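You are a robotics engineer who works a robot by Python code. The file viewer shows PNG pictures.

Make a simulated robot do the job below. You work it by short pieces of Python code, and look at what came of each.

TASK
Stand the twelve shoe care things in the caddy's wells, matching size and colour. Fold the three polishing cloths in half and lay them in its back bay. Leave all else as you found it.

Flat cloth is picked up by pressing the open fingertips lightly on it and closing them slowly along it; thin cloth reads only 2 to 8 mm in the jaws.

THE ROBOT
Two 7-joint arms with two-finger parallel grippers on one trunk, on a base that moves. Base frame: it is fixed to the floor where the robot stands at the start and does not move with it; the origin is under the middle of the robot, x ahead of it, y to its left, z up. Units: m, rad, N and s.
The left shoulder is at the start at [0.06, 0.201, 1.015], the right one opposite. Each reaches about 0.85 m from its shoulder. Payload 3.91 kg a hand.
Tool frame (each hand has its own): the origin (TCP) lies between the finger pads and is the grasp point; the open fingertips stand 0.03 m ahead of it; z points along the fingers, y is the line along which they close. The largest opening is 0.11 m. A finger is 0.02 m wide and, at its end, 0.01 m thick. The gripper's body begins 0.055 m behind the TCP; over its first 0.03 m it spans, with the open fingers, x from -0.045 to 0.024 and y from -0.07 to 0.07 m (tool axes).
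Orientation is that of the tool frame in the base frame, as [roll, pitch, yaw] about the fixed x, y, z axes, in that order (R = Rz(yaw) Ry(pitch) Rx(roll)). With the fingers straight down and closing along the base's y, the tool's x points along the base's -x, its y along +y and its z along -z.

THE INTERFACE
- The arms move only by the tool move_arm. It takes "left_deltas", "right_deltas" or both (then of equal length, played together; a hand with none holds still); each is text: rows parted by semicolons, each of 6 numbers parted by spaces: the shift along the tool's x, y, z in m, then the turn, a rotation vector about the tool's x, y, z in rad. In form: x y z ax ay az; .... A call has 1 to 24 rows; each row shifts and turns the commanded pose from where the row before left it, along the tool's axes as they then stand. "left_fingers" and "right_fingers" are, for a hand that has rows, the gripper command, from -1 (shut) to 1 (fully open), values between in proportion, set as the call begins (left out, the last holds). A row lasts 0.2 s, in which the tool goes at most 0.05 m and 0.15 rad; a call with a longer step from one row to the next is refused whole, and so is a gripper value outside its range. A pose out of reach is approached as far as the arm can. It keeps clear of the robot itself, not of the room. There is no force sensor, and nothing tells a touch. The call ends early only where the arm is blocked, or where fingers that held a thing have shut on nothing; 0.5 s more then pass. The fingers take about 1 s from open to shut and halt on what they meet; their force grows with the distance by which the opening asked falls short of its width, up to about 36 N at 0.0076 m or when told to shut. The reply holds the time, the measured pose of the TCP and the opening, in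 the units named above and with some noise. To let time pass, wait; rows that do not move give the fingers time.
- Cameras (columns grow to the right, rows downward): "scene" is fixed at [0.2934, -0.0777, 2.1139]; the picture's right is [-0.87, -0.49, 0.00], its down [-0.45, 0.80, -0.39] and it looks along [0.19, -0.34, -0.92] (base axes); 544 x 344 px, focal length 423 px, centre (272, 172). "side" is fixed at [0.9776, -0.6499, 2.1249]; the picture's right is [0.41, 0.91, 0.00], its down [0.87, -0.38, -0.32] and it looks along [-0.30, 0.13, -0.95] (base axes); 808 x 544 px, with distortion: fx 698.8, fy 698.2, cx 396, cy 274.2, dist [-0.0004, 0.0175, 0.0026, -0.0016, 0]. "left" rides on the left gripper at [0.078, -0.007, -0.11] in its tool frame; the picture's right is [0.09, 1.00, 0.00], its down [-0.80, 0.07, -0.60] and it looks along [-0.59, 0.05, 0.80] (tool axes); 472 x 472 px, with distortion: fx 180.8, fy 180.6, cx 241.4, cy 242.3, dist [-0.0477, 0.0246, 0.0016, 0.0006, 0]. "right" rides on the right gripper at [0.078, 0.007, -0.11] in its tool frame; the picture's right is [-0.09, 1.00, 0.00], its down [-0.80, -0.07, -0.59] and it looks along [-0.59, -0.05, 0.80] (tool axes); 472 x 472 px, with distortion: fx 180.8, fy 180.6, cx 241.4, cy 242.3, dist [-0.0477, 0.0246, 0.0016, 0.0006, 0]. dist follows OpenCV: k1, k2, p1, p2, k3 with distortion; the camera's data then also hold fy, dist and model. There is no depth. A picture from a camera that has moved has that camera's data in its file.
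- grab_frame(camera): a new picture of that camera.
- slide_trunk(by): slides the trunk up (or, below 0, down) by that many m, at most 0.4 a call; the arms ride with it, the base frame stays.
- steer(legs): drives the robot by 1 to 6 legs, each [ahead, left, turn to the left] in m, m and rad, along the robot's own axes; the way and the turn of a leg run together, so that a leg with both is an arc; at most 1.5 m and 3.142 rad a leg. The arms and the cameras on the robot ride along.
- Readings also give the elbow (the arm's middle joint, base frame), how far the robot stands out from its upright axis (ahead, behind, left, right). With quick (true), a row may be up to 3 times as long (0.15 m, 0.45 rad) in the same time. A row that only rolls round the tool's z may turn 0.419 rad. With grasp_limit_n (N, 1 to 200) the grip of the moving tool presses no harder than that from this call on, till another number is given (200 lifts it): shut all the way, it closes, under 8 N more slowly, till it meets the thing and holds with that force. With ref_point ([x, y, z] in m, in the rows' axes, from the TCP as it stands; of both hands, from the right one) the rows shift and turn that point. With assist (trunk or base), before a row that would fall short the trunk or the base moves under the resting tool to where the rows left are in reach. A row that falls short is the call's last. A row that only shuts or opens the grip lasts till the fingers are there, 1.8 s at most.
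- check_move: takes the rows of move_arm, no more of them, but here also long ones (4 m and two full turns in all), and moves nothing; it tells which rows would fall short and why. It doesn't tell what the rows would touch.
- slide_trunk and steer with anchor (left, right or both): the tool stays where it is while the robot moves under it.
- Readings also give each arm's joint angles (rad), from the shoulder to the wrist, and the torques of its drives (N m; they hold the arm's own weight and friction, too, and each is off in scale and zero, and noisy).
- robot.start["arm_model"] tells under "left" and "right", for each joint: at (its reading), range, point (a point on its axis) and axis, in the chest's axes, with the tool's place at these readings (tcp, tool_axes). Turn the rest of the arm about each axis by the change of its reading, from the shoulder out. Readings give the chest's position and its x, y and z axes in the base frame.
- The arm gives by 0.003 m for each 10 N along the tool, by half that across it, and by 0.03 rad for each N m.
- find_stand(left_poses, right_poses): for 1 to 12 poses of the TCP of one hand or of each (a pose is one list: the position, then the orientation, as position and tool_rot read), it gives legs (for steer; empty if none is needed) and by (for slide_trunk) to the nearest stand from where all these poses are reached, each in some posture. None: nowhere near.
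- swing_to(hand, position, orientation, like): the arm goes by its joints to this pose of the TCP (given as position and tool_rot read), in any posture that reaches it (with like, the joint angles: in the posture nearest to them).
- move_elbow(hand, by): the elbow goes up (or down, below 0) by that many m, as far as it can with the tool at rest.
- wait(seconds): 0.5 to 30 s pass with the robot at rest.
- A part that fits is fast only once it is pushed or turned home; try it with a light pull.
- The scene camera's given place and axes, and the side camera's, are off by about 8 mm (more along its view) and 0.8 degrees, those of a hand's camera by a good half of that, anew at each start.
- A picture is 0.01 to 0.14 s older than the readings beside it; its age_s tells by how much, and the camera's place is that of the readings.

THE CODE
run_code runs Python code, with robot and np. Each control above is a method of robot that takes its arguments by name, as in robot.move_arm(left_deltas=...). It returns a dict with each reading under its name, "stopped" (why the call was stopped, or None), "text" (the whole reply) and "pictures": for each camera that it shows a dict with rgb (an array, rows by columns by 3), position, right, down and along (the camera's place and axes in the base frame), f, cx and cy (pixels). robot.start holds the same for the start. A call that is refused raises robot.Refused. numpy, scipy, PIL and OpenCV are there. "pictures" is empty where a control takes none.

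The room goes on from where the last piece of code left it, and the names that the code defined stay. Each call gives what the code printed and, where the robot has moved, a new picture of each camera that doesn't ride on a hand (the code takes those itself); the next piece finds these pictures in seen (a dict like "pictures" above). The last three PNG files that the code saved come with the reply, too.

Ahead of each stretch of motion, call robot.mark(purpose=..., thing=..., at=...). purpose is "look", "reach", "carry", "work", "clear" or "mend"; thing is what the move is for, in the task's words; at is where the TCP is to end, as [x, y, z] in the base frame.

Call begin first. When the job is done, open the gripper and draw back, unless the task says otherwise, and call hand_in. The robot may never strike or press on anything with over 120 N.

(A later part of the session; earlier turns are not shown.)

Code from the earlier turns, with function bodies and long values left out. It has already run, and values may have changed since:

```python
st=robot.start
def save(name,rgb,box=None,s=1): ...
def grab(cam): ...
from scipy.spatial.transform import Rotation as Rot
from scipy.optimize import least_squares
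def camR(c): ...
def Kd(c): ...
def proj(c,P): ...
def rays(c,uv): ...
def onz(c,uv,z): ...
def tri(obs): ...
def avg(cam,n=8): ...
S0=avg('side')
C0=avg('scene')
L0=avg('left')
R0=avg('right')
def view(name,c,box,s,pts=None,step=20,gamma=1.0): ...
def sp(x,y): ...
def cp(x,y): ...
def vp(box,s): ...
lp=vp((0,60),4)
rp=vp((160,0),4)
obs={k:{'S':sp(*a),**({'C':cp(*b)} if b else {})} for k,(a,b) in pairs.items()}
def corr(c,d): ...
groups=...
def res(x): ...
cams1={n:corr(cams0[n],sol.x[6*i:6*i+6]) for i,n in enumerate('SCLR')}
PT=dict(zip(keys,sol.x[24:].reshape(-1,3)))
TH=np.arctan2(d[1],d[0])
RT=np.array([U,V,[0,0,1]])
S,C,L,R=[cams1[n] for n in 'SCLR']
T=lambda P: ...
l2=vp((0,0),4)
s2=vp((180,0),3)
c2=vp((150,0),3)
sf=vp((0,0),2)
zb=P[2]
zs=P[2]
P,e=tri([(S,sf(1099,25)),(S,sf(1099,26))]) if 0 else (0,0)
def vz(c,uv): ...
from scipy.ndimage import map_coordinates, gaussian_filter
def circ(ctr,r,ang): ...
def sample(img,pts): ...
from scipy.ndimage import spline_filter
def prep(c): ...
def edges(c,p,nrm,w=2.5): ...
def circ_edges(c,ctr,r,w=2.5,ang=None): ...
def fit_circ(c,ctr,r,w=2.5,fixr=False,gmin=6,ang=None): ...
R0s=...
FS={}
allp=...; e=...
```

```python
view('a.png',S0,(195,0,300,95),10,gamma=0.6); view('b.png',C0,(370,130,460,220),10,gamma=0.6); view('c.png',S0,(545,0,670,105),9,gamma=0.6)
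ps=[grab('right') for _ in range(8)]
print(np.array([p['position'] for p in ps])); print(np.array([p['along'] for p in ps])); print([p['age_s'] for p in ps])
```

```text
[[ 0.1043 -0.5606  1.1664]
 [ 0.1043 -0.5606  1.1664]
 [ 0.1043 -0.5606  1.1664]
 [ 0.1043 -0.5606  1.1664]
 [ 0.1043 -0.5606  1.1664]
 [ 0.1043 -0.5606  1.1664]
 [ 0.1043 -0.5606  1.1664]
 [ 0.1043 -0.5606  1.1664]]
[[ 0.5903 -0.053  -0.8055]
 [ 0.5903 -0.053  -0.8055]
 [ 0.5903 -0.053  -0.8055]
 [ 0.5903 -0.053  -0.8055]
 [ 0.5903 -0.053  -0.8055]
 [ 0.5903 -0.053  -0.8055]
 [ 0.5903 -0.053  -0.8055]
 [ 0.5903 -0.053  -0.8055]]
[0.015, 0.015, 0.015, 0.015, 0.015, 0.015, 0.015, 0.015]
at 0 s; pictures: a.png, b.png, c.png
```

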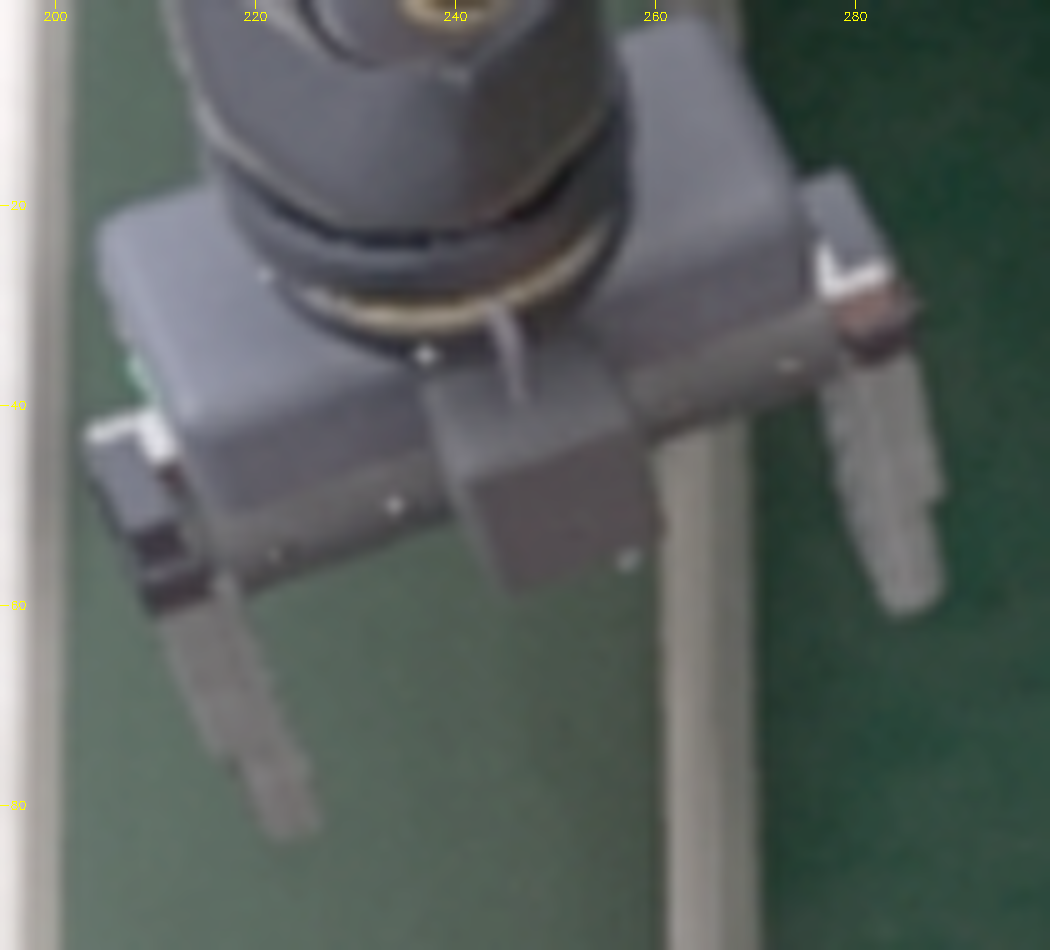

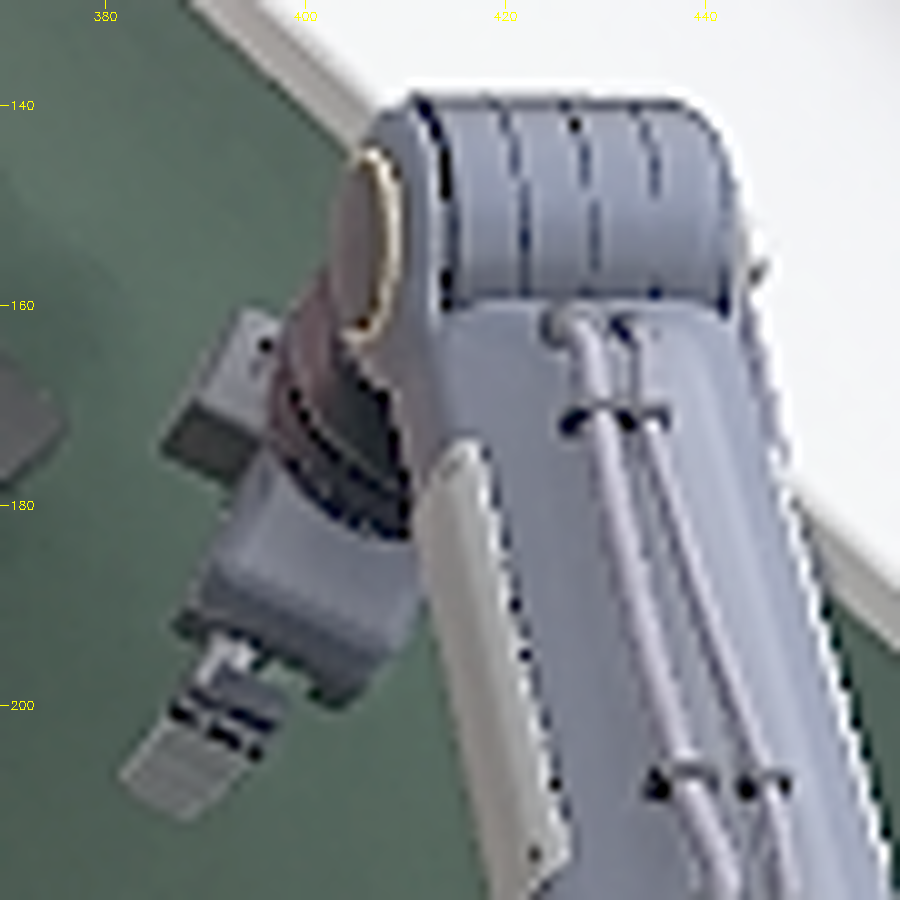

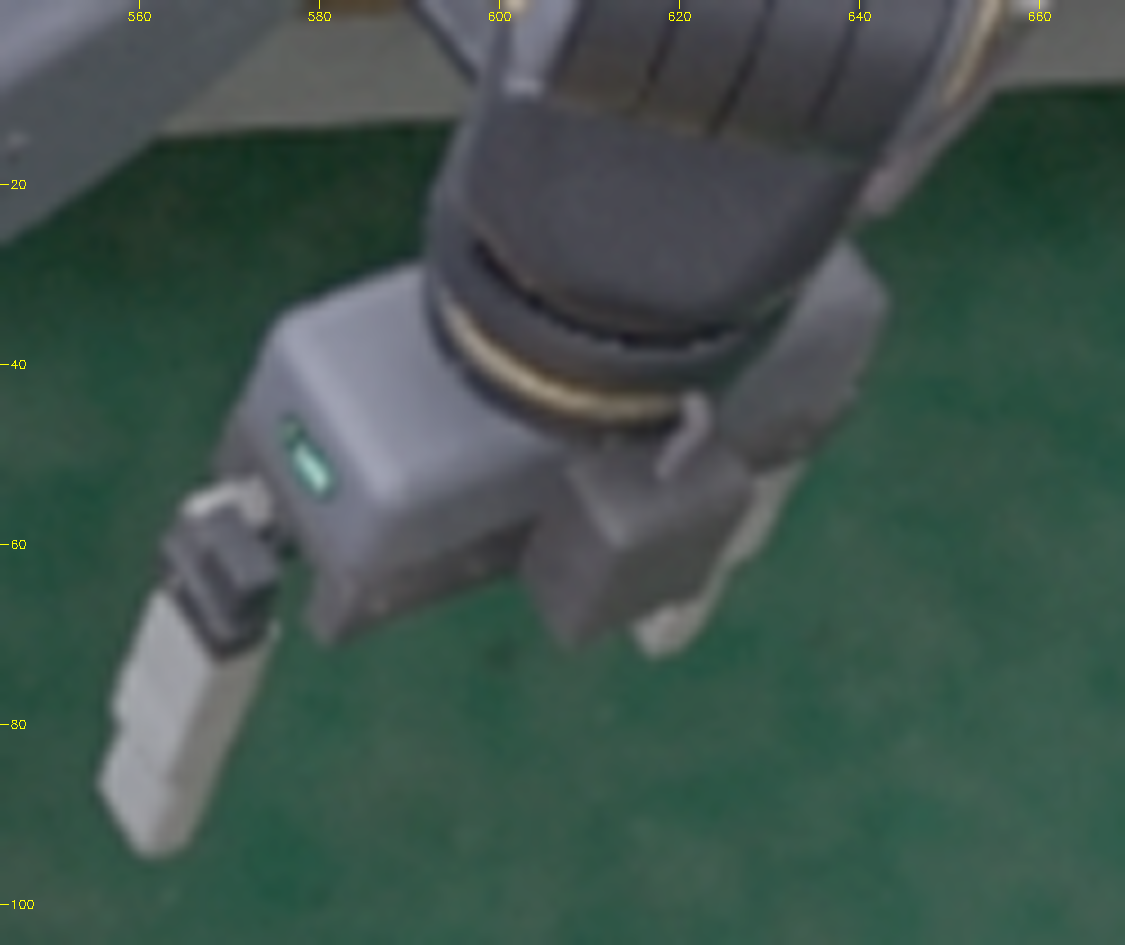

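```python
a=vp((195,0),10); b=vp((370,130),10)
def toolof(r,h): return np.array(r[h+'_position'],float), Rot.from_euler('xyz',r[h+'_tool_rot']).as_matrix()
p,M=toolof(st,'right')
for s_,c_ in[((470,462),(245,310)),((640,420),(190,403)),((662,545),(160,447)),((790,205),(205,575))]:
    P,e=tri([(S,a(*s_)),(C,b(*c_))]); print((P-p)@M,e)
for s_,z in[((97,235),-.11),((190,415),-.11),((700,18),-.11),((88,435),-.07),((915,300),-.06),((295,838),.03),((905,612),.03)]: print(z,(onz(S,a(*s_),p[2]-z)[0]-p)@M)
AM=st['arm_model']
def fk(h,q):
    m=AM[h]; Rm=np.eye(3); t=np.zeros(3); pts=[]; axs=[]
    for i in range(7):
        pt=Rm@np.array(m['point'][i])+t; ax=Rm@np.array(m['axis'][i]); ax/=np.linalg.norm(ax)
        pts.append(pt); axs.append(ax)
        D=Rot.from_rotvec(ax*(q[i]-m['at'][i])).as_matrix(); Rm=D@Rm; t=D@(t-pt)+pt
    return Rm@np.array(m['tcp'])+t, Rm@np.array(m['tool_axes']).T, np.array(pts), np.array(axs)
def ik(h,p,M,q0,it=60):
    q=np.array(q0,float); rg=np.array(AM[h]['range'])
    for _ in range(it):
        x,Rx,pts,axs=fk(h,q); e=np.r_[p-x,0.3*Rot.from_matrix(M@Rx.T).as_rotvec()]
        if np.linalg.norm(e)<2e-4: break
        J=np.r_[np.cross(axs,x-pts).T,0.3*axs.T]
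        dq=J.T@np.linalg.solve(J@J.T+2e-4*np.eye(6),e); dq*=min(1,0.3/np.abs(dq).max())
        q=np.clip(q+dq,rg[:,0]+.03,rg[:,1]-.03)
    return q,np.linalg.norm(e),pts
def ori(psi,tilt=0):
    "psi: table azimuth (deg) of the camera side (+x tool); tilt: wrist leans toward that side"
    a_=np.radians(psi)+TH; t=np.radians(tilt); h=np.array([np.cos(a_),np.sin(a_),0]); up=np.array([0,0,1.])
    z=-(h*np.sin(t)+up*np.cos(t)); x=h*np.cos(t)-up*np.sin(t); return np.c_[x,np.cross(z,x),z]
B=lambda uvz:np.array(uvz,float)@RT
def test(h,stand,zc,poses,q0=None):
    u,v,hd=stand; a_=np.radians(hd)+TH; Rc=Rot.from_euler('z',a_).as_matrix(); pc=B([u,v,zc]); q=AM[h]['at'] if q0 is None else q0
    for nm,uvz,psi,tilt in poses:
        q,e,pts=ik(h,Rc.T@(B(uvz)-pc),Rc.T@ori(psi,tilt),q,200)
        W=T(pts@Rc.T+pc); print(f'{nm:6s} err {e:.4f} q',np.round(q,2),'sh',np.round(W[1],2),'elb',np.round(W[3],2),'wr',np.round(W[5],3))
    return q
TH_=np.degrees(TH)
q=test('right',(0,0,-TH_),1.0145,[('mid',(.45,-.45,.95),150,10),('dk',(.499,-.537,.865),100,20),('Wk1',(.761,-.055,.875),170,20),('g',(.553,-.554,.865),100,20),('Wg',(.538,-.058,.875),150,20),('db',(.677,-.558,.865),115,25),('Wb1',(.687,-.056,.875),170,25)])
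print()
q=test('right',(.175,-.27,60),1.0145,[('mid',(.6,-.2,.95),160,10),('do',(.781,-.324,.865),170,0),('Wo1',(.612,-.057,.875),200,0),('tk',(.777,-.392,.835),170,0),('Wk3',(.76,.061,.845),225,0),('jb',(.794,-.498,.85),120,10),('bl',(.881,-.514,.87),120,10),('to',(.971,-.523,.835),120,15),('jo',(1.049,-.506,.85),135,25),('jo+',(1.04,-.5,.91),135,25),('tb',(1.056,-.439,.835),165,22),('Wb3',(.685,.06,.845),225,22)],q)
```

```text
[-0.0425 -0.0144 -0.0913] [0.11559984490833866, 0.07638189828917229]
[-0.0446  0.0143 -0.0895] [0.03585149698440441, 0.023992249386880885]
[-0.0444  0.0122 -0.0559] [0.07695390243073681, 0.051374415489044256]
[-0.0222  0.0539 -0.0957] [1.8938647832287956, 1.3009169922650243]
-0.11 [ 0.0095 -0.0565 -0.1101]
-0.11 [-0.0298 -0.0544 -0.1101]
-0.11 [ 0.0101  0.0498 -0.1099]
-0.07 [ 0.0051 -0.0703 -0.0701]
-0.06 [-0.0183  0.0695 -0.0599]
0.03 [-0.013  -0.0635  0.0299]
0.03 [-0.0128  0.0561  0.0301]
mid    err 0.0000 q [ 0.72  0.12 -0.3   1.74 -0.17  0.82 -0.07] sh [ 0.12 -0.17  1.01] elb [ 0.2  -0.29  1.32] wr [ 0.419 -0.432  1.152]
dk     err 0.0000 q [ 0.63  0.51 -0.53  1.51 -0.25  0.61  0.89] sh [ 0.12 -0.17  1.01] elb [ 0.32 -0.3   1.26] wr [ 0.487 -0.468  1.058]
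Wk1    err 0.0001 q [ 0.04  1.01 -0.14  0.91 -0.46  0.9   0.61] sh [ 0.12 -0.17  1.02] elb [ 0.42 -0.14  1.18] wr [ 0.692 -0.043  1.068]
g      err 0.0000 q [ 0.68  0.64 -0.46  1.26 -0.22  0.75  0.89] sh [ 0.12 -0.17  1.01] elb [ 0.34 -0.31  1.23] wr [ 0.541 -0.485  1.058]
Wg     err 0.0000 q [-0.44  0.62 -0.46  1.87 -0.67  0.6   1.45] sh [ 0.12 -0.17  1.02] elb [ 0.3  -0.12  1.3 ] wr [ 0.477 -0.023  1.068]
db     err 0.0000 q [ 0.73  0.9  -0.33  0.76 -0.26  0.89  0.73] sh [ 0.12 -0.17  1.01] elb [ 0.39 -0.32  1.15] wr [ 0.64  -0.48   1.051]
Wb1    err 0.0000 q [-0.12  0.8  -0.28  1.41 -0.59  0.6   0.86] sh [ 0.12 -0.17  1.02] elb [ 0.37 -0.14  1.25] wr [ 0.602 -0.041  1.061]

mid    err 0.0000 q [-0.53 -0.18 -0.67  2.3  -0.75  1.02  1.67] sh [ 0.38 -0.32  1.02] elb [ 0.47 -0.44  1.32] wr [ 0.567 -0.188  1.152]
do     err 0.0000 q [ 0.3   0.41 -0.9   1.79  0.24  0.78 -0.03] sh [ 0.38 -0.32  1.02] elb [ 0.57 -0.28  1.29] wr [ 0.781 -0.324  1.07 ]
Wo1    err 0.0000 q [-0.5   0.52 -0.79  1.98  0.03  0.7   0.46] sh [ 0.38 -0.32  1.02] elb [ 0.47 -0.2   1.32] wr [ 0.612 -0.057  1.08 ]
tk     err 0.0002 q [ 0.57  0.44 -0.82  1.79  0.34  0.72 -0.28] sh [ 0.38 -0.32  1.01] elb [ 0.59 -0.3   1.28] wr [ 0.777 -0.392  1.04 ]
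Wk3    err 0.0000 q [-0.06  0.92 -0.56  1.18  0.12  1.02 -0.07] sh [ 0.38 -0.32  1.02] elb [ 0.56 -0.11  1.21] wr [0.76  0.061 1.05 ]
jb     err 0.0000 q [ 0.65  0.5  -1.    1.71  0.47  0.67  0.33] sh [ 0.38 -0.32  1.01] elb [ 0.61 -0.3   1.26] wr [ 0.776 -0.467  1.052]
bl     err 0.0000 q [ 0.79  0.66 -0.96  1.31  0.51  0.93  0.4 ] sh [ 0.38 -0.32  1.02] elb [ 0.65 -0.31  1.22] wr [ 0.863 -0.483  1.072]
to     err 0.0000 q [ 0.94  0.92 -0.93  0.88  0.56  1.01  0.55] sh [ 0.38 -0.32  1.02] elb [ 0.69 -0.32  1.13] wr [ 0.944 -0.477  1.033]
jo     err 0.0000 q [ 0.99  1.03 -0.92  0.58  0.52  0.98  0.46] sh [ 0.38 -0.32  1.02] elb [ 0.71 -0.33  1.1 ] wr [ 0.988 -0.445  1.036]
jo+    err 0.0002 q [ 0.93  0.92 -0.95  0.63  0.49  1.04  0.44] sh [ 0.38 -0.32  1.02] elb [ 0.69 -0.32  1.14] wr [ 0.979 -0.439  1.096]
tb     err 0.0002 q [ 0.96  0.97 -0.73  0.69  0.55  0.89 -0.09] sh [ 0.38 -0.32  1.02] elb [ 0.7  -0.32  1.12] wr [ 0.982 -0.419  1.025]
Wb3    err 0.0000 q [-0.42  0.78 -0.75  1.77  0.32  0.32 -0.14] sh [ 0.38 -0.32  1.02] elb [ 0.48 -0.13  1.27] wr [0.631 0.006 1.035]
at 0 s; pictures: none, as the robot has not moved
```

```python
import time
def pose5(k): return B(k[:3]), ori(k[3],k[4])
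def to5(p,M,ref=180):
    y=M[:,1]; hd=np.cross(y,[0,0,-1.]); psi=np.degrees(np.arctan2(hd[1],hd[0])-TH); psi=(psi-ref+180)%360-180+ref
    return np.r_[T(p),psi,np.degrees(np.arcsin(-M[2,0]))]
cmd={h:toolof(st,h) for h in('left','right')}
cmd={h:(cmd[h][0],np.diag([-1.,1,-1])) for h in cmd}
key={h:to5(*cmd[h]) for h in cmd}
last=st
def smooth(keys,rad=0.04):
    "polyline with rounded corners; keys: n x d"
    K=np.array(keys,float); out=[K[0]]
    for i in range(1,len(K)-1):
        l0=np.linalg.norm((K[i]-K[i-1])[:3])+1e-9; l1=np.linalg.norm((K[i+1]-K[i])[:3])+1e-9
        a=K[i]+(K[i-1]-K[i])*min(rad/l0,.5); b=K[i]+(K[i+1]-K[i])*min(rad/l1,.5)
        out+=list(np.linspace(out[-1],a,30)[1:]); t=np.linspace(0,1,30)[1:,None]
        out+=list((1-t)**2*a+2*t*(1-t)*K[i]+t*t*b)
    out+=list(np.linspace(out[-1],K[-1],30)[1:]); return np.array(out)
def timing(D,step=0.046,astep=0.135,s0=0.45,s1=0.35,n=None):
    "D: dense path, n x 5 or n x 10; eased row poses"
    d=np.diff(D,axis=0); c=0
    for o in range(0,D.shape[1],5):
        c=np.maximum(c,np.maximum(np.linalg.norm(d[:,o:o+3],axis=1)/step,np.radians(np.hypot(d[:,o+3],d[:,o+4]))/astep))
    c=c+1e-9; s=np.r_[0,np.cumsum(c)]; m=(s[1:]+s[:-1])/2
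    v=np.minimum(1,np.minimum(np.sqrt(s0**2+.7*m),np.sqrt(s1**2+.5*(s[-1]-m))))
    t=np.r_[0,np.cumsum(c/v)]; n=n or max(1,int(np.ceil(t[-1])))
    tt=np.linspace(0,t[-1],n+1)[1:]; return np.stack([np.interp(tt,t,D[:,j]) for j in range(D.shape[1])],1)
def plan(h,keys,rad=0.04,**kw): return timing(smooth([key[h]]+[np.array(k,float) for k in keys],rad),**kw)
def rows_of(h,K):
    p,M=cmd[h]; out=[]
    for k in K:
        p2,M2=pose5(k); out.append(np.r_[M.T@(p2-p),Rot.from_matrix(M.T@M2).as_rotvec()]); p,M=p2,M2
    return '; '.join(' '.join('%.5f'%x for x in r) for r in out)
fing=lambda w: float(np.clip(2*w/0.11-1,-1,1))
LOG=[]
def report(r,hs):
    for h in hs:
        p,M=toolof(r,h); e=T(p-cmd[h][0])*1000; a=Rot.from_matrix(M@cmd[h][1].T).as_rotvec()
        print(f"{h} t={r['clock']} at",np.round(to5(p,M,key[h][3]),4),'err mm',np.round(e,1),'rad',np.round(T(a),3),'w',r[h+'_gripper_width'],'q',np.round(r[h+'_joint angles'],2),'elb',np.round(T(r[h+'_elbow']),2),'STOP '+str(r['stopped']) if r['stopped'] else '')
def run(Ks,w=None,**kw):
    "Ks: {hand: row poses}; w: {hand: opening}"
    global last
    n=len(next(iter(Ks.values()))); nch=int(np.ceil(n/24)); b=np.linspace(0,n,nch+1).round().astype(int)
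    for i in range(nch):
        a={h+'_deltas':rows_of(h,K[b[i]:b[i+1]]) for h,K in Ks.items()}
        if w and i==0: a.update({h+'_fingers':fing(x) for h,x in w.items()})
        r=robot.move_arm(**a,**kw); last=r
        for h,K in Ks.items(): key[h]=np.array(K[b[i+1]-1]); cmd[h]=pose5(key[h])
        LOG.append((r['clock'],{h:(cmd[h],toolof(r,h)) for h in Ks}))
        if r['stopped']: report(r,Ks); print(r['text']); raise RuntimeError(r['stopped'])
    report(r,Ks); return r
ZT=0.7945
OBJ={k:dict(p=T(FS[k][0])[:2],top=FS[k][0][2],r=r) for k,r in dict(dk=.0137,db=.0137,do=.0137,g=.0133,tk=.0275,to=.0275,tb=.0275,ty=.0248,jb=.022,jk=.022,jo=.022,bl=.0175).items()}
for k in('dk','db','do'): OBJ[k]['top']=0.8665
def boxpts(x,y,z,n=4): return np.array(np.meshgrid(np.linspace(*x,n),np.linspace(*y,n),np.linspace(*z,n))).reshape(3,-1).T
def hand_pts(w):
    o=w/2; P={'finger':np.r_[boxpts((-.01,.01),(o,o+.01),(0,.03)),boxpts((-.01,.01),(-o-.01,-o),(0,.03)),boxpts((-.011,.011),(o,o+.016),(-.055,0),5),boxpts((-.011,.011),(-o-.016,-o),(-.055,0),5)],
      'body':np.r_[boxpts((-.025,.025),(-max(.058,o+.016),max(.058,o+.016)),(-.11,-.055),7),boxpts((-.045,-.025),(-.016,.016),(-.092,-.055))],
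      'cam':boxpts((.03,.098),(-.025,.025),(-.13,-.09))}
    a=np.linspace(0,2*np.pi,16,endpoint=False); P['wrist']=np.concatenate([np.c_[r*np.cos(a),r*np.sin(a),0*a+z] for z,r in((-.13,.04),(-.17,.048),(-.205,.055),(-.24,.045))]); return P
def dbox(P,lo,hi): return np.linalg.norm(np.maximum(0,np.maximum(np.array(lo)-P,P-np.array(hi))),axis=1).min()
BOXES={'wall':((-1,-2,0),(3,-.605,1.11)),'sill':((-1,-2,1.10),(1.01,-.547,1.137)),'wall2':((.96,-2,0),(3,-.605,3)),
 'bayL':((.498,-.088,0),(.803,-.080,.838)),'bayR':((.498,-.251,0),(.803,-.241,.838)),'bayN':((.498,-.25,0),(.506,-.08,.838)),'bayF':((.795,-.25,0),(.804,-.08,.838))}
def clear(K,w,skip=(),held=None,lim=0.02):
    best={}
    K=np.atleast_2d(K); K=np.concatenate([np.linspace(K[i],K[i+1],4)[:-1] for i in range(len(K)-1)]+[K[-1:]])
    HP=hand_pts(w)
    if held is not None: HP['held']=held
    for i,k in enumerate(K):
        p,M=pose5(k)
        for part,Pl in HP.items():
            P=T(Pl@M.T+p); ds={n:dbox(P,*b) for n,b in BOXES.items()}
            for n,o in OBJ.items():
                if n in skip: continue
                ds[n]=np.hypot(np.maximum(0,np.linalg.norm(P[:,:2]-o['p'],axis=1)-o['r']),np.maximum(0,P[:,2]-o['top'])).min()
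            for n,d_ in ds.items():
                if d_<best.get((part,n),(lim,))[0]: best[(part,n)]=(round(d_,4),round(i/3,1))
    return best
def hover(g,d,lean=0.5):
    "point d above grasp key g, drawn partly back along the tool"
    a=np.radians(g[3]); s=d*np.tan(np.radians(g[4]))*lean; return np.array(g,float)+[s*np.cos(a),s*np.sin(a),d,0,0]
print(key)
g=np.r_[OBJ['dk']['p'],0.858,105,20]
K=plan('right',[(.42,-.47,.975,150,10),hover(g,.07,1)]); print(len(K),clear(np.r_[[key['right']],K],.07))
print(clear(np.array([hover(g,.07,1),g]),.043,skip=['dk']))
print(robot.check_move(right_deltas=rows_of('right',np.r_[K,[g]]))['text'])
```

```text
{'left': array([  0.4195,   0.1515,   1.037 , 200.1009,  -0.    ]), 'right': array([  0.3663,  -0.4706,   1.056 , 200.1009,  -0.    ])}
14 {('body', 'sill'): (np.float64(0.0134), 0.3)}
{('finger', 'g'): (np.float64(0.0062), 1.0)}
every row is in reach
at 0 s; pictures: scene, side
```

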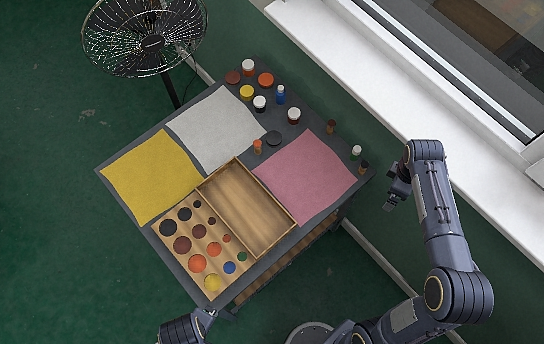

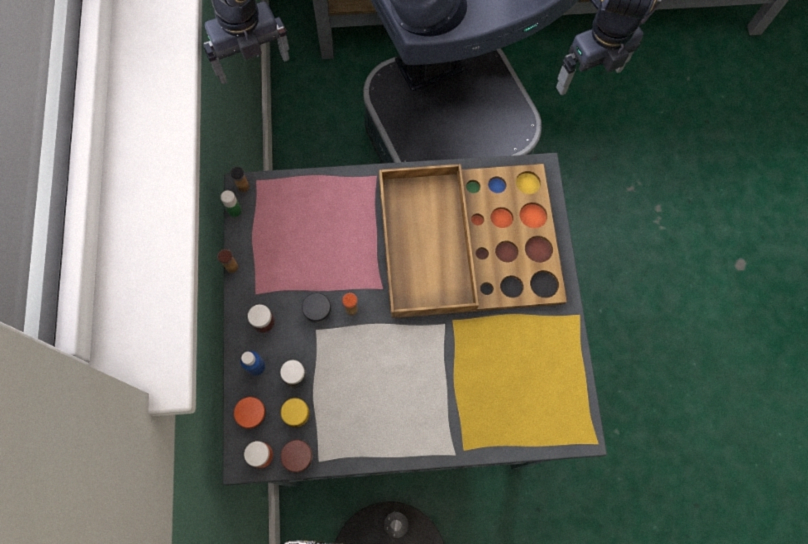

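```python
robot.mark(purpose='reach',thing='black dauber (shoe care thing)',at=B(g[:3]).tolist())
r=run({'right':K},{'right':0.043})
VIEWS=[]
def snap(h,tag):
    c=dict(grab(h)); c['tag']=tag; c['hand']=h; c['cmd']=cmd[h]; c['read']=toolof(last,h); c['w']=last[h+'_gripper_width']; VIEWS.append(c); return c
c=snap('right','hov_dk')
pp=np.concatenate([proj(c,circ(B([*o['p'],o['top']]),o['r'],np.linspace(0,6.28,24))) for k,o in OBJ.items() if k in('dk','g','db')])
view('a.png',c,(0,0,472,300),3,pp,gamma=.7)
print(r['text'])
```

```text
right t=4.0 at [  0.4902  -0.5113   0.9297 104.7921  20.1108] err mm [-1.9  1.1  1.7] rad [-0.002 -0.001 -0.004] w 0.0426 q [ 0.56  0.3  -0.48  1.6  -0.39  0.72  0.91] elb [ 0.26 -0.29  1.3 ] 
clock: 4.0
left_position: [0.4457, -0.0017, 1.0368]
left_tool_rot: [3.14, 0.0, -3.142]
left_gripper_width: 0.11
left_joint angles: [-0.665, 0.59, -0.084, 1.435, -0.251, 1.325, 0.677]
left_joint torques: [-2.65, -8.06, 1.41, -6.56, 0.04, 0.02, -0.02]
left_elbow: [0.208, 0.189, 1.318]
right_position: [0.2846, -0.6486, 0.9297]
right_tool_rot: [-3.142, 0.351, 1.478]
right_gripper_width: 0.0426
right_joint angles: [0.565, 0.304, -0.478, 1.599, -0.391, 0.723, 0.909]
right_joint torques: [-3.13, -12.89, -0.2, -5.25, -0.19, -0.17, 0.06]
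right_elbow: [0.146, -0.363, 1.299]
right joints allow a turn about the tool's z of: [3.142, -4.189]
trunk travel left (down, up): [-0.459, 0.131]
robot x, y, heading: [0.0007, 0.0001, -0.004]
stands out: [0.5, 0.29, 0.3, 0.67]
chest position: [0.0015, -0.0012, 1.0145]
chest axes: [[1.0, 0.0, -0.0014], [0.0, 1.0, 0.0012], [0.0014, -0.0012, 1.0]]
at 4 s; pictures: scene, side, a.png
```

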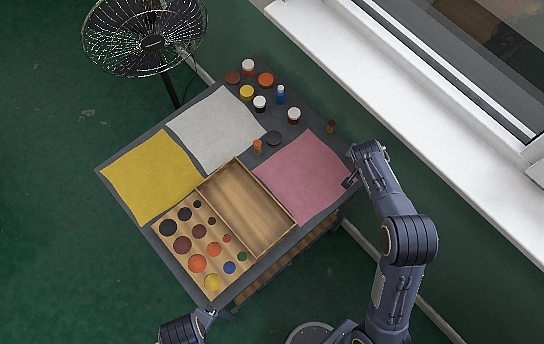

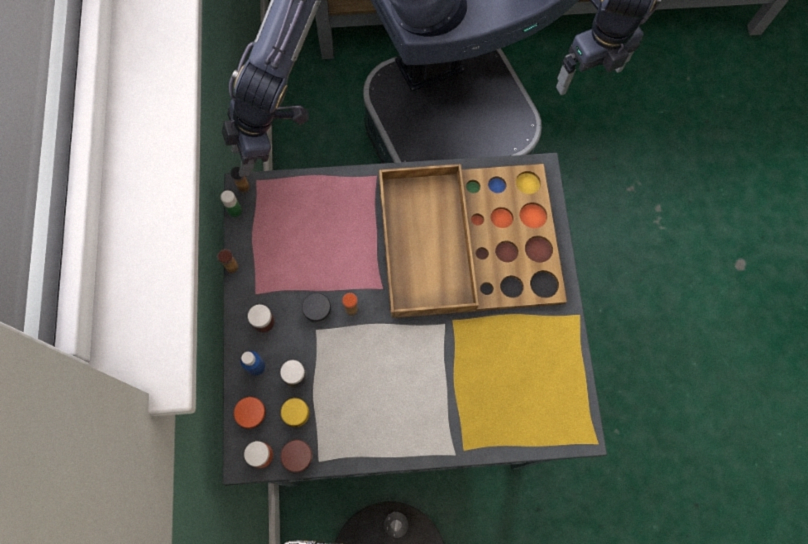

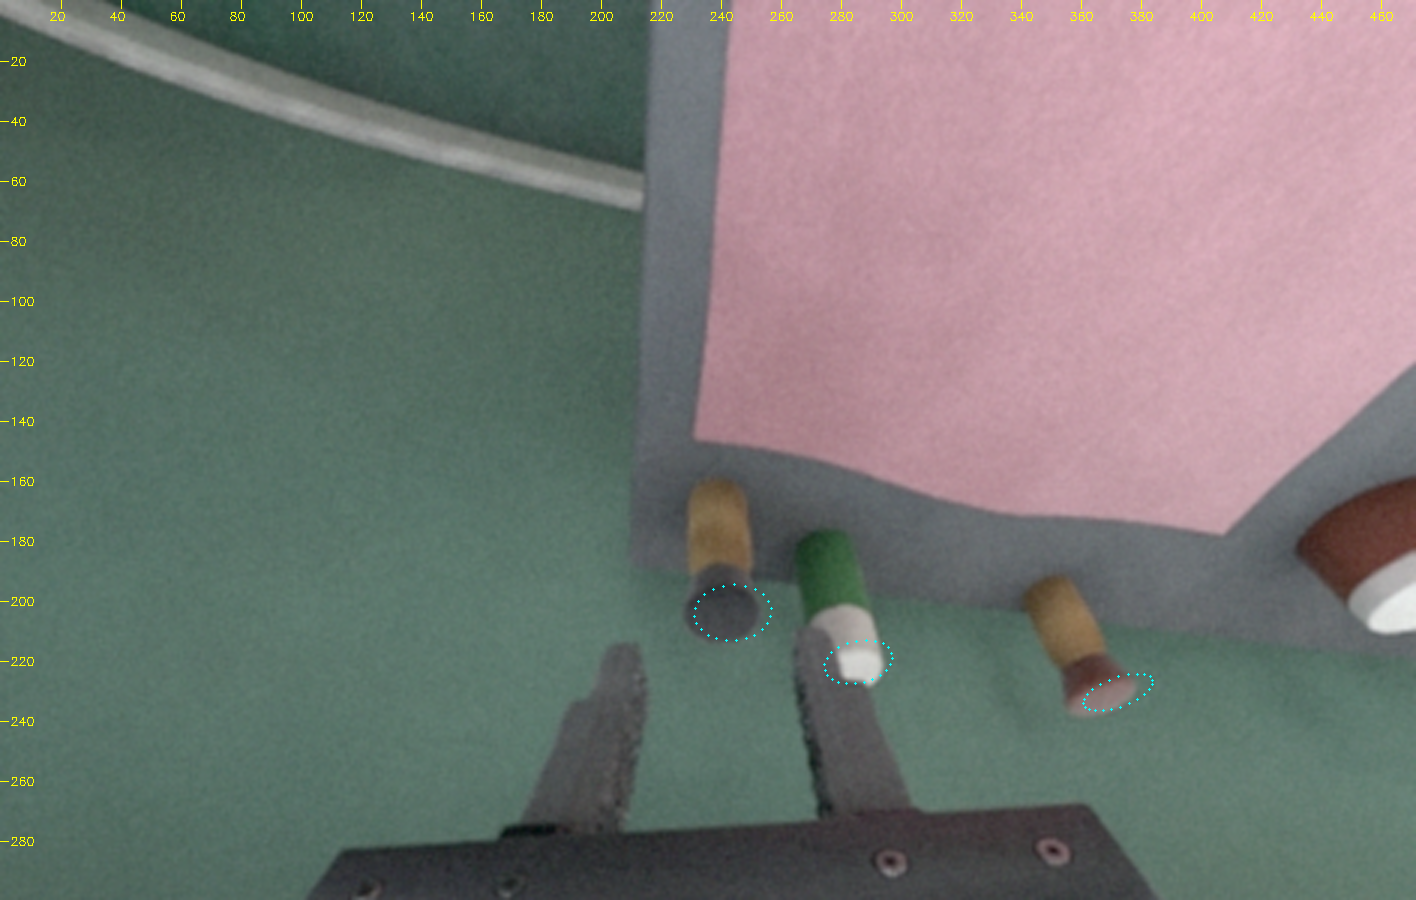

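```python
view('a.png',c,(160,135,310,290),8,None,10,gamma=.6); view('b.png',c,(320,140,472,250),8,None,10,gamma=.6); view('c.png',R0,(130,190,350,300),6,None,10,gamma=.6)
print(c['position'],c['age_s'])
p,M=c['read']; print((c['position']-p)@M, camR(c)@M)
p,M=toolof(st,'right'); print((R0['position']-p)@M, camR(R0)@M)
x,Rx,_,_=fk('right',last['right_joint angles']); Rc=np.array(last['chest axes']).T; print(Rc@x+last['chest position'], last['right_position'])
```

```text
[ 0.3014 -0.5383  1.0063] 0.03
[ 0.0783  0.0066 -0.1102] [[-0.0886  0.9961  0.0014]
 [-0.8003 -0.0704 -0.5955]
 [-0.5931 -0.0539  0.8034]]
[ 0.0782  0.0074 -0.1102] [[-0.0904  0.9959  0.001 ]
 [-0.8009 -0.0721 -0.5944]
 [-0.5919 -0.0545  0.8042]]
[ 0.2839 -0.6475  0.9313] [0.2846, -0.6486, 0.9297]
at 4 s; pictures: a.png, b.png, c.png
```

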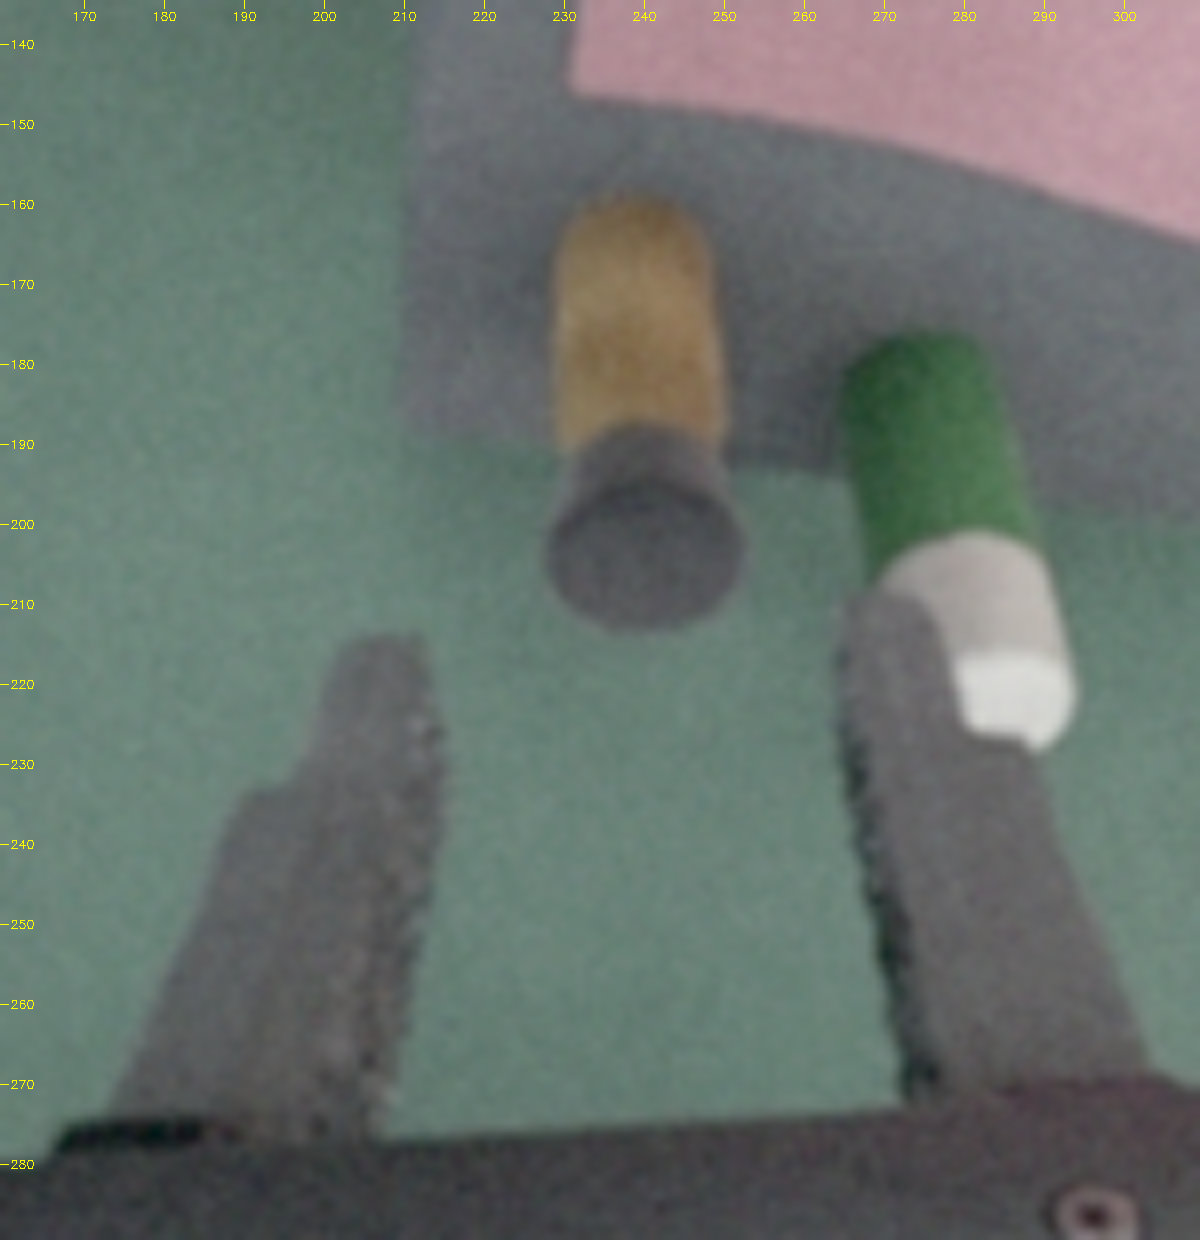

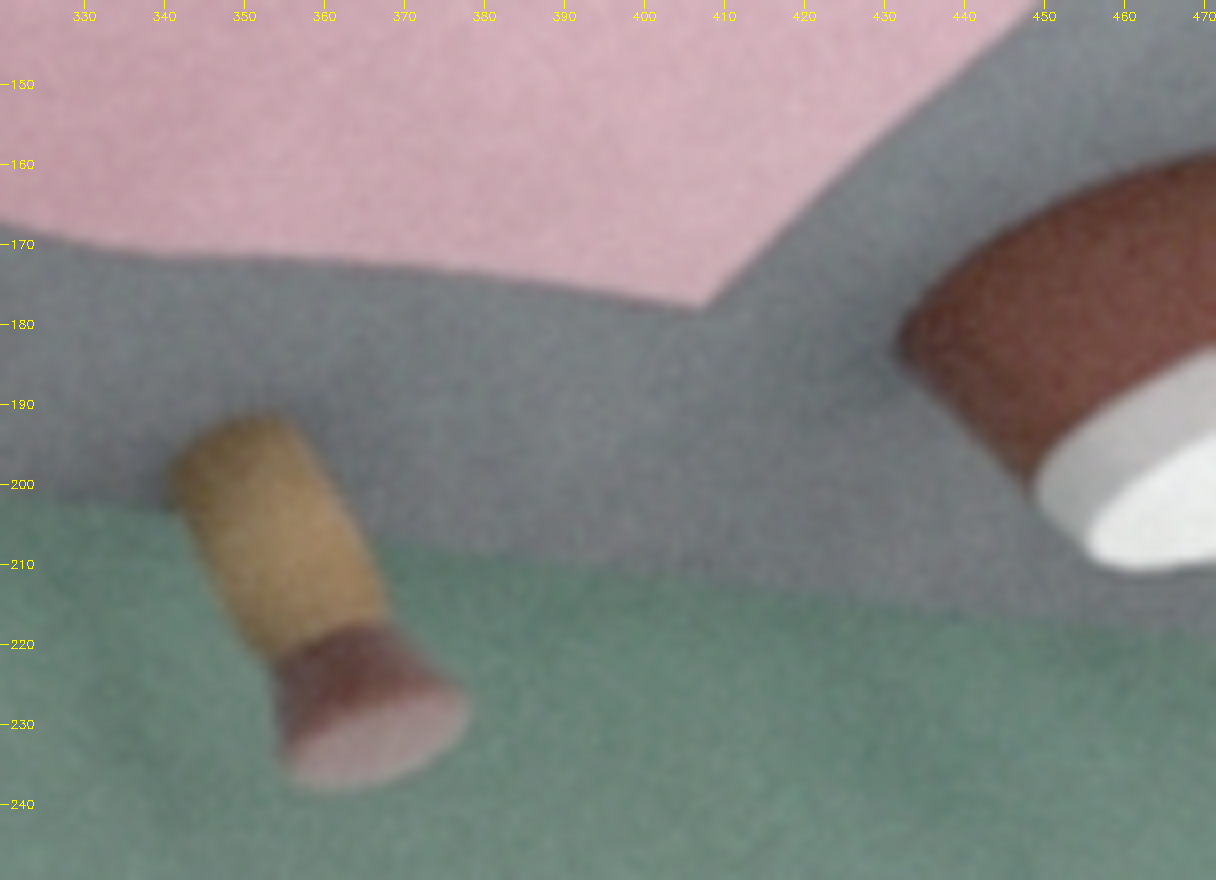

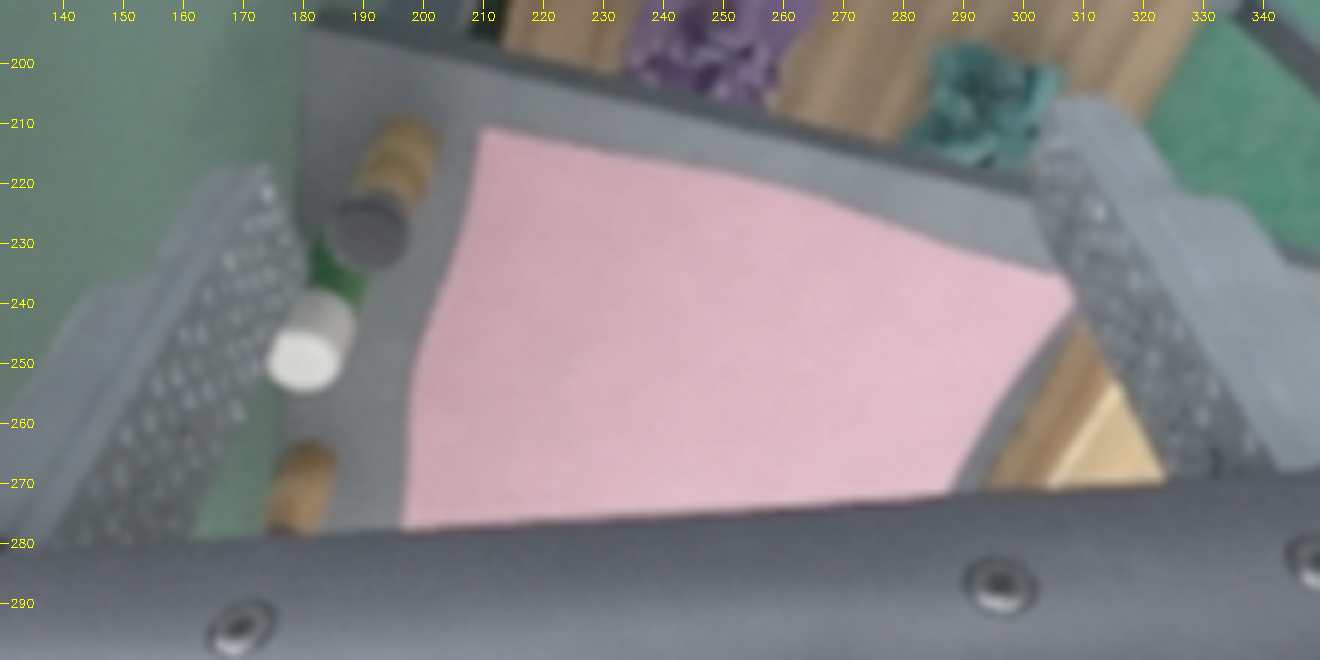

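```python
from scipy.sparse import lil_matrix
for c_,n,h in((S0,'S',None),(C0,'C',None),(L0,'L0','left'),(R0,'R0','right')): c_['tag']=n; c_['hand']=h
for c_,h in((L0,'left'),(R0,'right')): c_['read']=toolof(st,h); c_['w']=0.11
VW={'S':S0,'C':C0,'L0':L0,'R0':R0,'hov_dk':c}
OBS={}
for k,o in obs.items():
    for n,uv in o.items(): OBS[({'L':'L0','R':'R0'}.get(n,n),k)]=(uv,0.5)
LM=dict(PT)
for k,r_ in R0s.items():
    for n,cc in(('S',S),('C',C)):
        c1,r1,e,m=fit_circ(cc,PT[k],r_,1.6); OBS[(n,k)]=(proj(cc,c1)[0],0.12 if k[0]=='W' else 0.35)
for k in('W_g','W_bl','W_o1','W_b1','W_o2'):
    c1,r1,e,m=fit_circ(L,PT[k],R0s[k],2); OBS[('L0',k)]=(proj(L,c1)[0],0.25)
a=vp((160,135),8); b=vp((320,140),8); d=vp((130,190),6)
for k,uv in{'p4':a(571,94),'p3':b(706,310),'t_nr':a(396,437),'dk':a(645,557),'db':b(375,735),'g':a(1000,702)}.items(): OBS[('hov_dk',k)]=(uv,0.5 if k!='g' else 1.2)
for k,uv in{'p4':d(481,127),'dk':d(371,232),'g':d(304,362)}.items(): OBS[('R0',k)]=(uv,0.4)
OBS[('L0','_f-')]=(lp(722,582),0.7); OBS[('L0','_f+')]=(np.array([310.3,215.3]),0.9)
OBS[('R0','_f-')]=(d(268,164),0.7); OBS[('R0','_f+')]=(d(1046,95),0.7); OBS[('hov_dk','_f-')]=(a(424,634),0.7); OBS[('hov_dk','_f+')]=(a(842,594),0.7)
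groups['daub']=['dk','db','do']; groups['jar']=['jb','jk','jo']; groups['tin']=['tk','to','tb']
MNT={n:np.zeros(6) for n in('S','C','left','right')}; DV={}
SIG={'S':[.006,.006,.012,.012,.012,.012],'C':[.006,.006,.012,.012,.012,.012],'left':[.003,.003,.005,.006,.006,.006],'right':[.003,.003,.005,.006,.006,.006]}
def nominal(h):
    cs=[v for v in VW.values() if v['hand']==h]
    t=np.mean([(v['position']-v['read'][0])@v['read'][1] for v in cs],0); Rm=Rot.from_matrix([camR(v)@v['read'][1] for v in cs]).mean().as_matrix(); return t,Rm
def cam(n):
    v=VW[n] if isinstance(n,str) else n
    cc=corr(v,MNT[v['hand'] or v['tag']]); return corr(cc,DV[v['tag']]) if v['tag'] in DV else cc
def toolcam(h,m=None):
    "the hand camera in its tool frame"
    t,Rm=NOM[h]; v={k:x for k,x in(R0 if h=='right' else L0).items() if k in('f','fy','cx','cy','dist')}; v['position']=t; v['right'],v['down'],v['along']=Rm
    return corr(v,MNT[h] if m is None else m)
def ba(verbose=True):
    global NOM
    NOM={h:nominal(h) for h in('left','right')}
    vs=[n for n in VW if any(k[0]==n for k in OBS)]; hv=[n for n in vs if VW[n]['hand']]; ms=list(MNT); ks=[k for k in LM if any(o[1]==k for o in OBS)]
    o1=24; o2=o1+6*len(hv); o3=o2+3*len(ks)
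    x0=np.r_[np.concatenate([MNT[m] for m in ms]),np.concatenate([DV.get(n,np.zeros(6)) for n in hv]),np.concatenate([LM[k] for k in ks]),.009,0,.03]
    byv={n:[k for(v,k) in OBS if v==n and k[0]!='_'] for n in vs}
    pre={n:(np.array([ks.index(k) for k in byv[n]],int),np.array([OBS[(n,k)][0] for k in byv[n]]),np.array([OBS[(n,k)][1] for k in byv[n]])) for n in vs}
    light={n:{k:x for k,x in VW[n].items() if k in('f','fy','cx','cy','dist','position','right','down','along')} for n in vs}
    def f(x):
        Mn={m:x[6*i:6*i+6] for i,m in enumerate(ms)}; P=x[o2:o3].reshape(-1,3); r=[Mn[m]/SIG[m] for m in ms]
        for n in vs:
            h=VW[n]['hand']; cc=corr(light[n],Mn[h or n])
            if h: dv=x[o1+6*hv.index(n):][:6]; cc=corr(cc,dv); r.append(dv/[.0005,.0005,.0005,.0012,.0012,.0012])
            i,uv,sg=pre[n]
            if len(i): r.append(((proj(cc,P[i])-uv)/sg[:,None]).ravel())
            for k,s_ in(('_f-',-1),('_f+',1)):
                if (n,k) in OBS: r.append((proj(toolcam(h,Mn[h]),[x[o3],s_*(VW[n]['w']/2+x[o3+1]),x[o3+2]])[0]-OBS[(n,k)][0])/OBS[(n,k)][1])
        r.append((x[o3:]-[.009,0,.03])/.0008)
        for g_,kk in groups.items():
            z=P[[ks.index(k) for k in kk],2]; r.append((z-z.mean())/0.0003)
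        return np.concatenate(r)
    s=least_squares(f,x0,loss='soft_l1',f_scale=1.5,x_scale=0.001,max_nfev=25); x=s.x
    for i,m in enumerate(ms): MNT[m]=x[6*i:6*i+6]
    for i,n in enumerate(hv): DV[n]=x[o1+6*i:][:6]
    for i,k in enumerate(ks): LM[k]=x[o2+3*i:][:3]
    sd=np.sqrt(np.diag(np.linalg.pinv(s.jac.T@s.jac)))
    if verbose:
        print('cost',s.cost,len(s.fun),'tip',x[o3:])
        for i,m in enumerate(ms): print(m,MNT[m],'sd',sd[6*i:6*i+6])
        for n in hv: print(n,DV[n],{k:round(float(np.linalg.norm(proj(cam(n),LM[k])[0]-OBS[(n,k)][0])),1) for k in byv[n]})
    return {k:sd[o2+3*i:][:3] for i,k in enumerate(ks)}
t0=time.time(); sd=ba(); print(time.time()-t0)
for k in('t_nr','p4','dk','g','db','W_k1','W_g','c_nl','b_nl','jo'): print(k,T(LM[k]),sd[k])
```

```text
cost 34.53188806508901 323 tip [0.0092 0.0013 0.0298]
S [ 0.0003  0.0037 -0.0077  0.011  -0.0098 -0.0062] sd [0.0038 0.0038 0.0033 0.0025 0.0026 0.0022]
C [ 0.0085  0.0049  0.0066  0.0263  0.0018 -0.004 ] sd [0.0037 0.0042 0.0029 0.003  0.0027 0.0022]
left [-0.0032 -0.0003 -0.0018  0.0017  0.0008  0.0014] sd [0.0008 0.0011 0.0016 0.0045 0.0033 0.0029]
right [ 0.0016 -0.0013 -0.0015  0.0038 -0.0022 -0.0032] sd [0.0006 0.0011 0.0013 0.0039 0.0027 0.0024]
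L0 [-0.0001  0.     -0.0001  0.0001  0.      0.0001] {'t_nl': 0.2, 'c_nl': 0.6, 'b_nl': 0.3, 'b_fl': 0.4, 'b_fr': 0.0, 'W_bl': 0.1, 'W_g': 0.1, 'W_o2': 0.1, 'W_o1': 0.0, 'W_b1': 0.1}
R0 [-0.0001  0.0003 -0.0002  0.0008 -0.     -0.0002] {'t_nl': 0.5, 't_nr': 0.5, 'p4': 0.3, 'c_nl': 0.8, 'W_y': 0.6, 'dk': 0.5, 'g': 0.2}
hov_dk [-0.0002 -0.0004  0.0001 -0.0007  0.0002  0.0003] {'p4': 0.1, 'p3': 0.4, 't_nr': 0.9, 'dk': 0.3, 'db': 0.2, 'g': 2.3}
2.3603978157043457
t_nr [ 0.4611 -0.5745  0.8011] [0.0009 0.0013 0.0023]
p4 [ 0.483  -0.5087  0.8024] [0.0007 0.001  0.002 ]
dk [ 0.4961 -0.5346  0.8674] [0.0007 0.001  0.0018]
g [ 0.5497 -0.5516  0.8746] [0.0009 0.0012 0.002 ]
db [ 0.6726 -0.5584  0.8676] [0.001  0.0013 0.0018]
W_k1 [ 0.7582 -0.057   0.8184] [0.0015 0.0011 0.002 ]
W_g [ 0.5364 -0.0594  0.8183] [0.0012 0.0009 0.002 ]
c_nl [0.4948 0.0933 0.8183] [0.0015 0.0012 0.002 ]
b_nl [ 0.4966 -0.0841  0.8425] [0.0012 0.0011 0.0021]
jo [ 1.0423 -0.506   0.8507] [0.0016 0.0019 0.0024]
at 4 s; pictures: none, as the robot has not moved
```

```python
def sync():
    global ZT,ZD
    ZT=LM['t_nr'][2]; ZD=LM['W_g'][2]
    for k in OBJ:
        if not OBJ[k].get('moved'): OBJ[k]['p']=T(LM[k])[:2]; OBJ[k]['top']=LM[k][2]
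    n1,f1,n2,f2=[T(LM[k]) for k in('b_nl','b_fl','b_nr','b_fr')]; z=n1[2]; vl=max(n1[1],f1[1]); vr=min(n2[1],f2[1]); un=min(n1[0],n2[0]); uf=max(f1[0],f2[0])
    BOXES.update(bayL=((un,vl-.009,0),(uf,vl,z)),bayR=((un,vr,0),(uf,vr+.009,z)),bayN=((un,vr,0),(un+.008,vl,z)),bayF=((uf-.008,vr,0),(uf,vl,z)))
sync()
def actual(v):
    "tool pose from the picture's told camera pose"
    t,Rm=NOM[v['hand']]; M=camR(v).T@Rm; return v['position']-M@t, M
def offs(v):
    p,M=actual(v); p=(p+v['read'][0])/2
    return T(p-v['cmd'][0])
print(offs(c))
def grip(h,w,n=1,**kw): return run({h:np.array([key[h]]*n)},{h:w},**kw)
g=np.r_[OBJ['dk']['p'],OBJ['dk']['top'],105,20]; gc=g-np.r_[offs(c),0,0]
print(clear(np.array([key['right'],g]),.043,skip=['dk']))
robot.mark(purpose='reach',thing='black dauber (shoe care thing)',at=B(g[:3]).tolist())
r=run({'right':plan('right',[gc],step=.03)})
c=snap('right','at_dk')
def overlay(v,circs,n=36):
    return np.concatenate([proj(cam(v),circ(B(p),r_,np.linspace(0,2*np.pi,n))) for p,r_ in circs])
view('a.png',c,(140,110,340,290),6,overlay(c,[([*OBJ['dk']['p'],OBJ['dk']['top']],.0135),([*OBJ['dk']['p'],ZT],.011)]),10,gamma=.6)
print(offs(c),T(actual(c)[0]),g)
```

```text
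[-0.002   0.001   0.0017]
{('finger', 'g'): (np.float64(0.0057), 1.0)}
right t=5.2 at [  0.496   -0.5349   0.8665 104.8673  20.1108] err mm [-2.1  0.8  0.8] rad [-0.002  0.001 -0.002] w 0.0426 q [ 0.68  0.46 -0.45  1.56 -0.31  0.58  0.85] elb [ 0.3  -0.31  1.27] 
[-0.0022  0.0007  0.0009] [ 0.4959 -0.5351  0.8666] [  0.4961  -0.5346   0.8674 105.      20.    ]
at 5 s; pictures: scene, side, a.png
```

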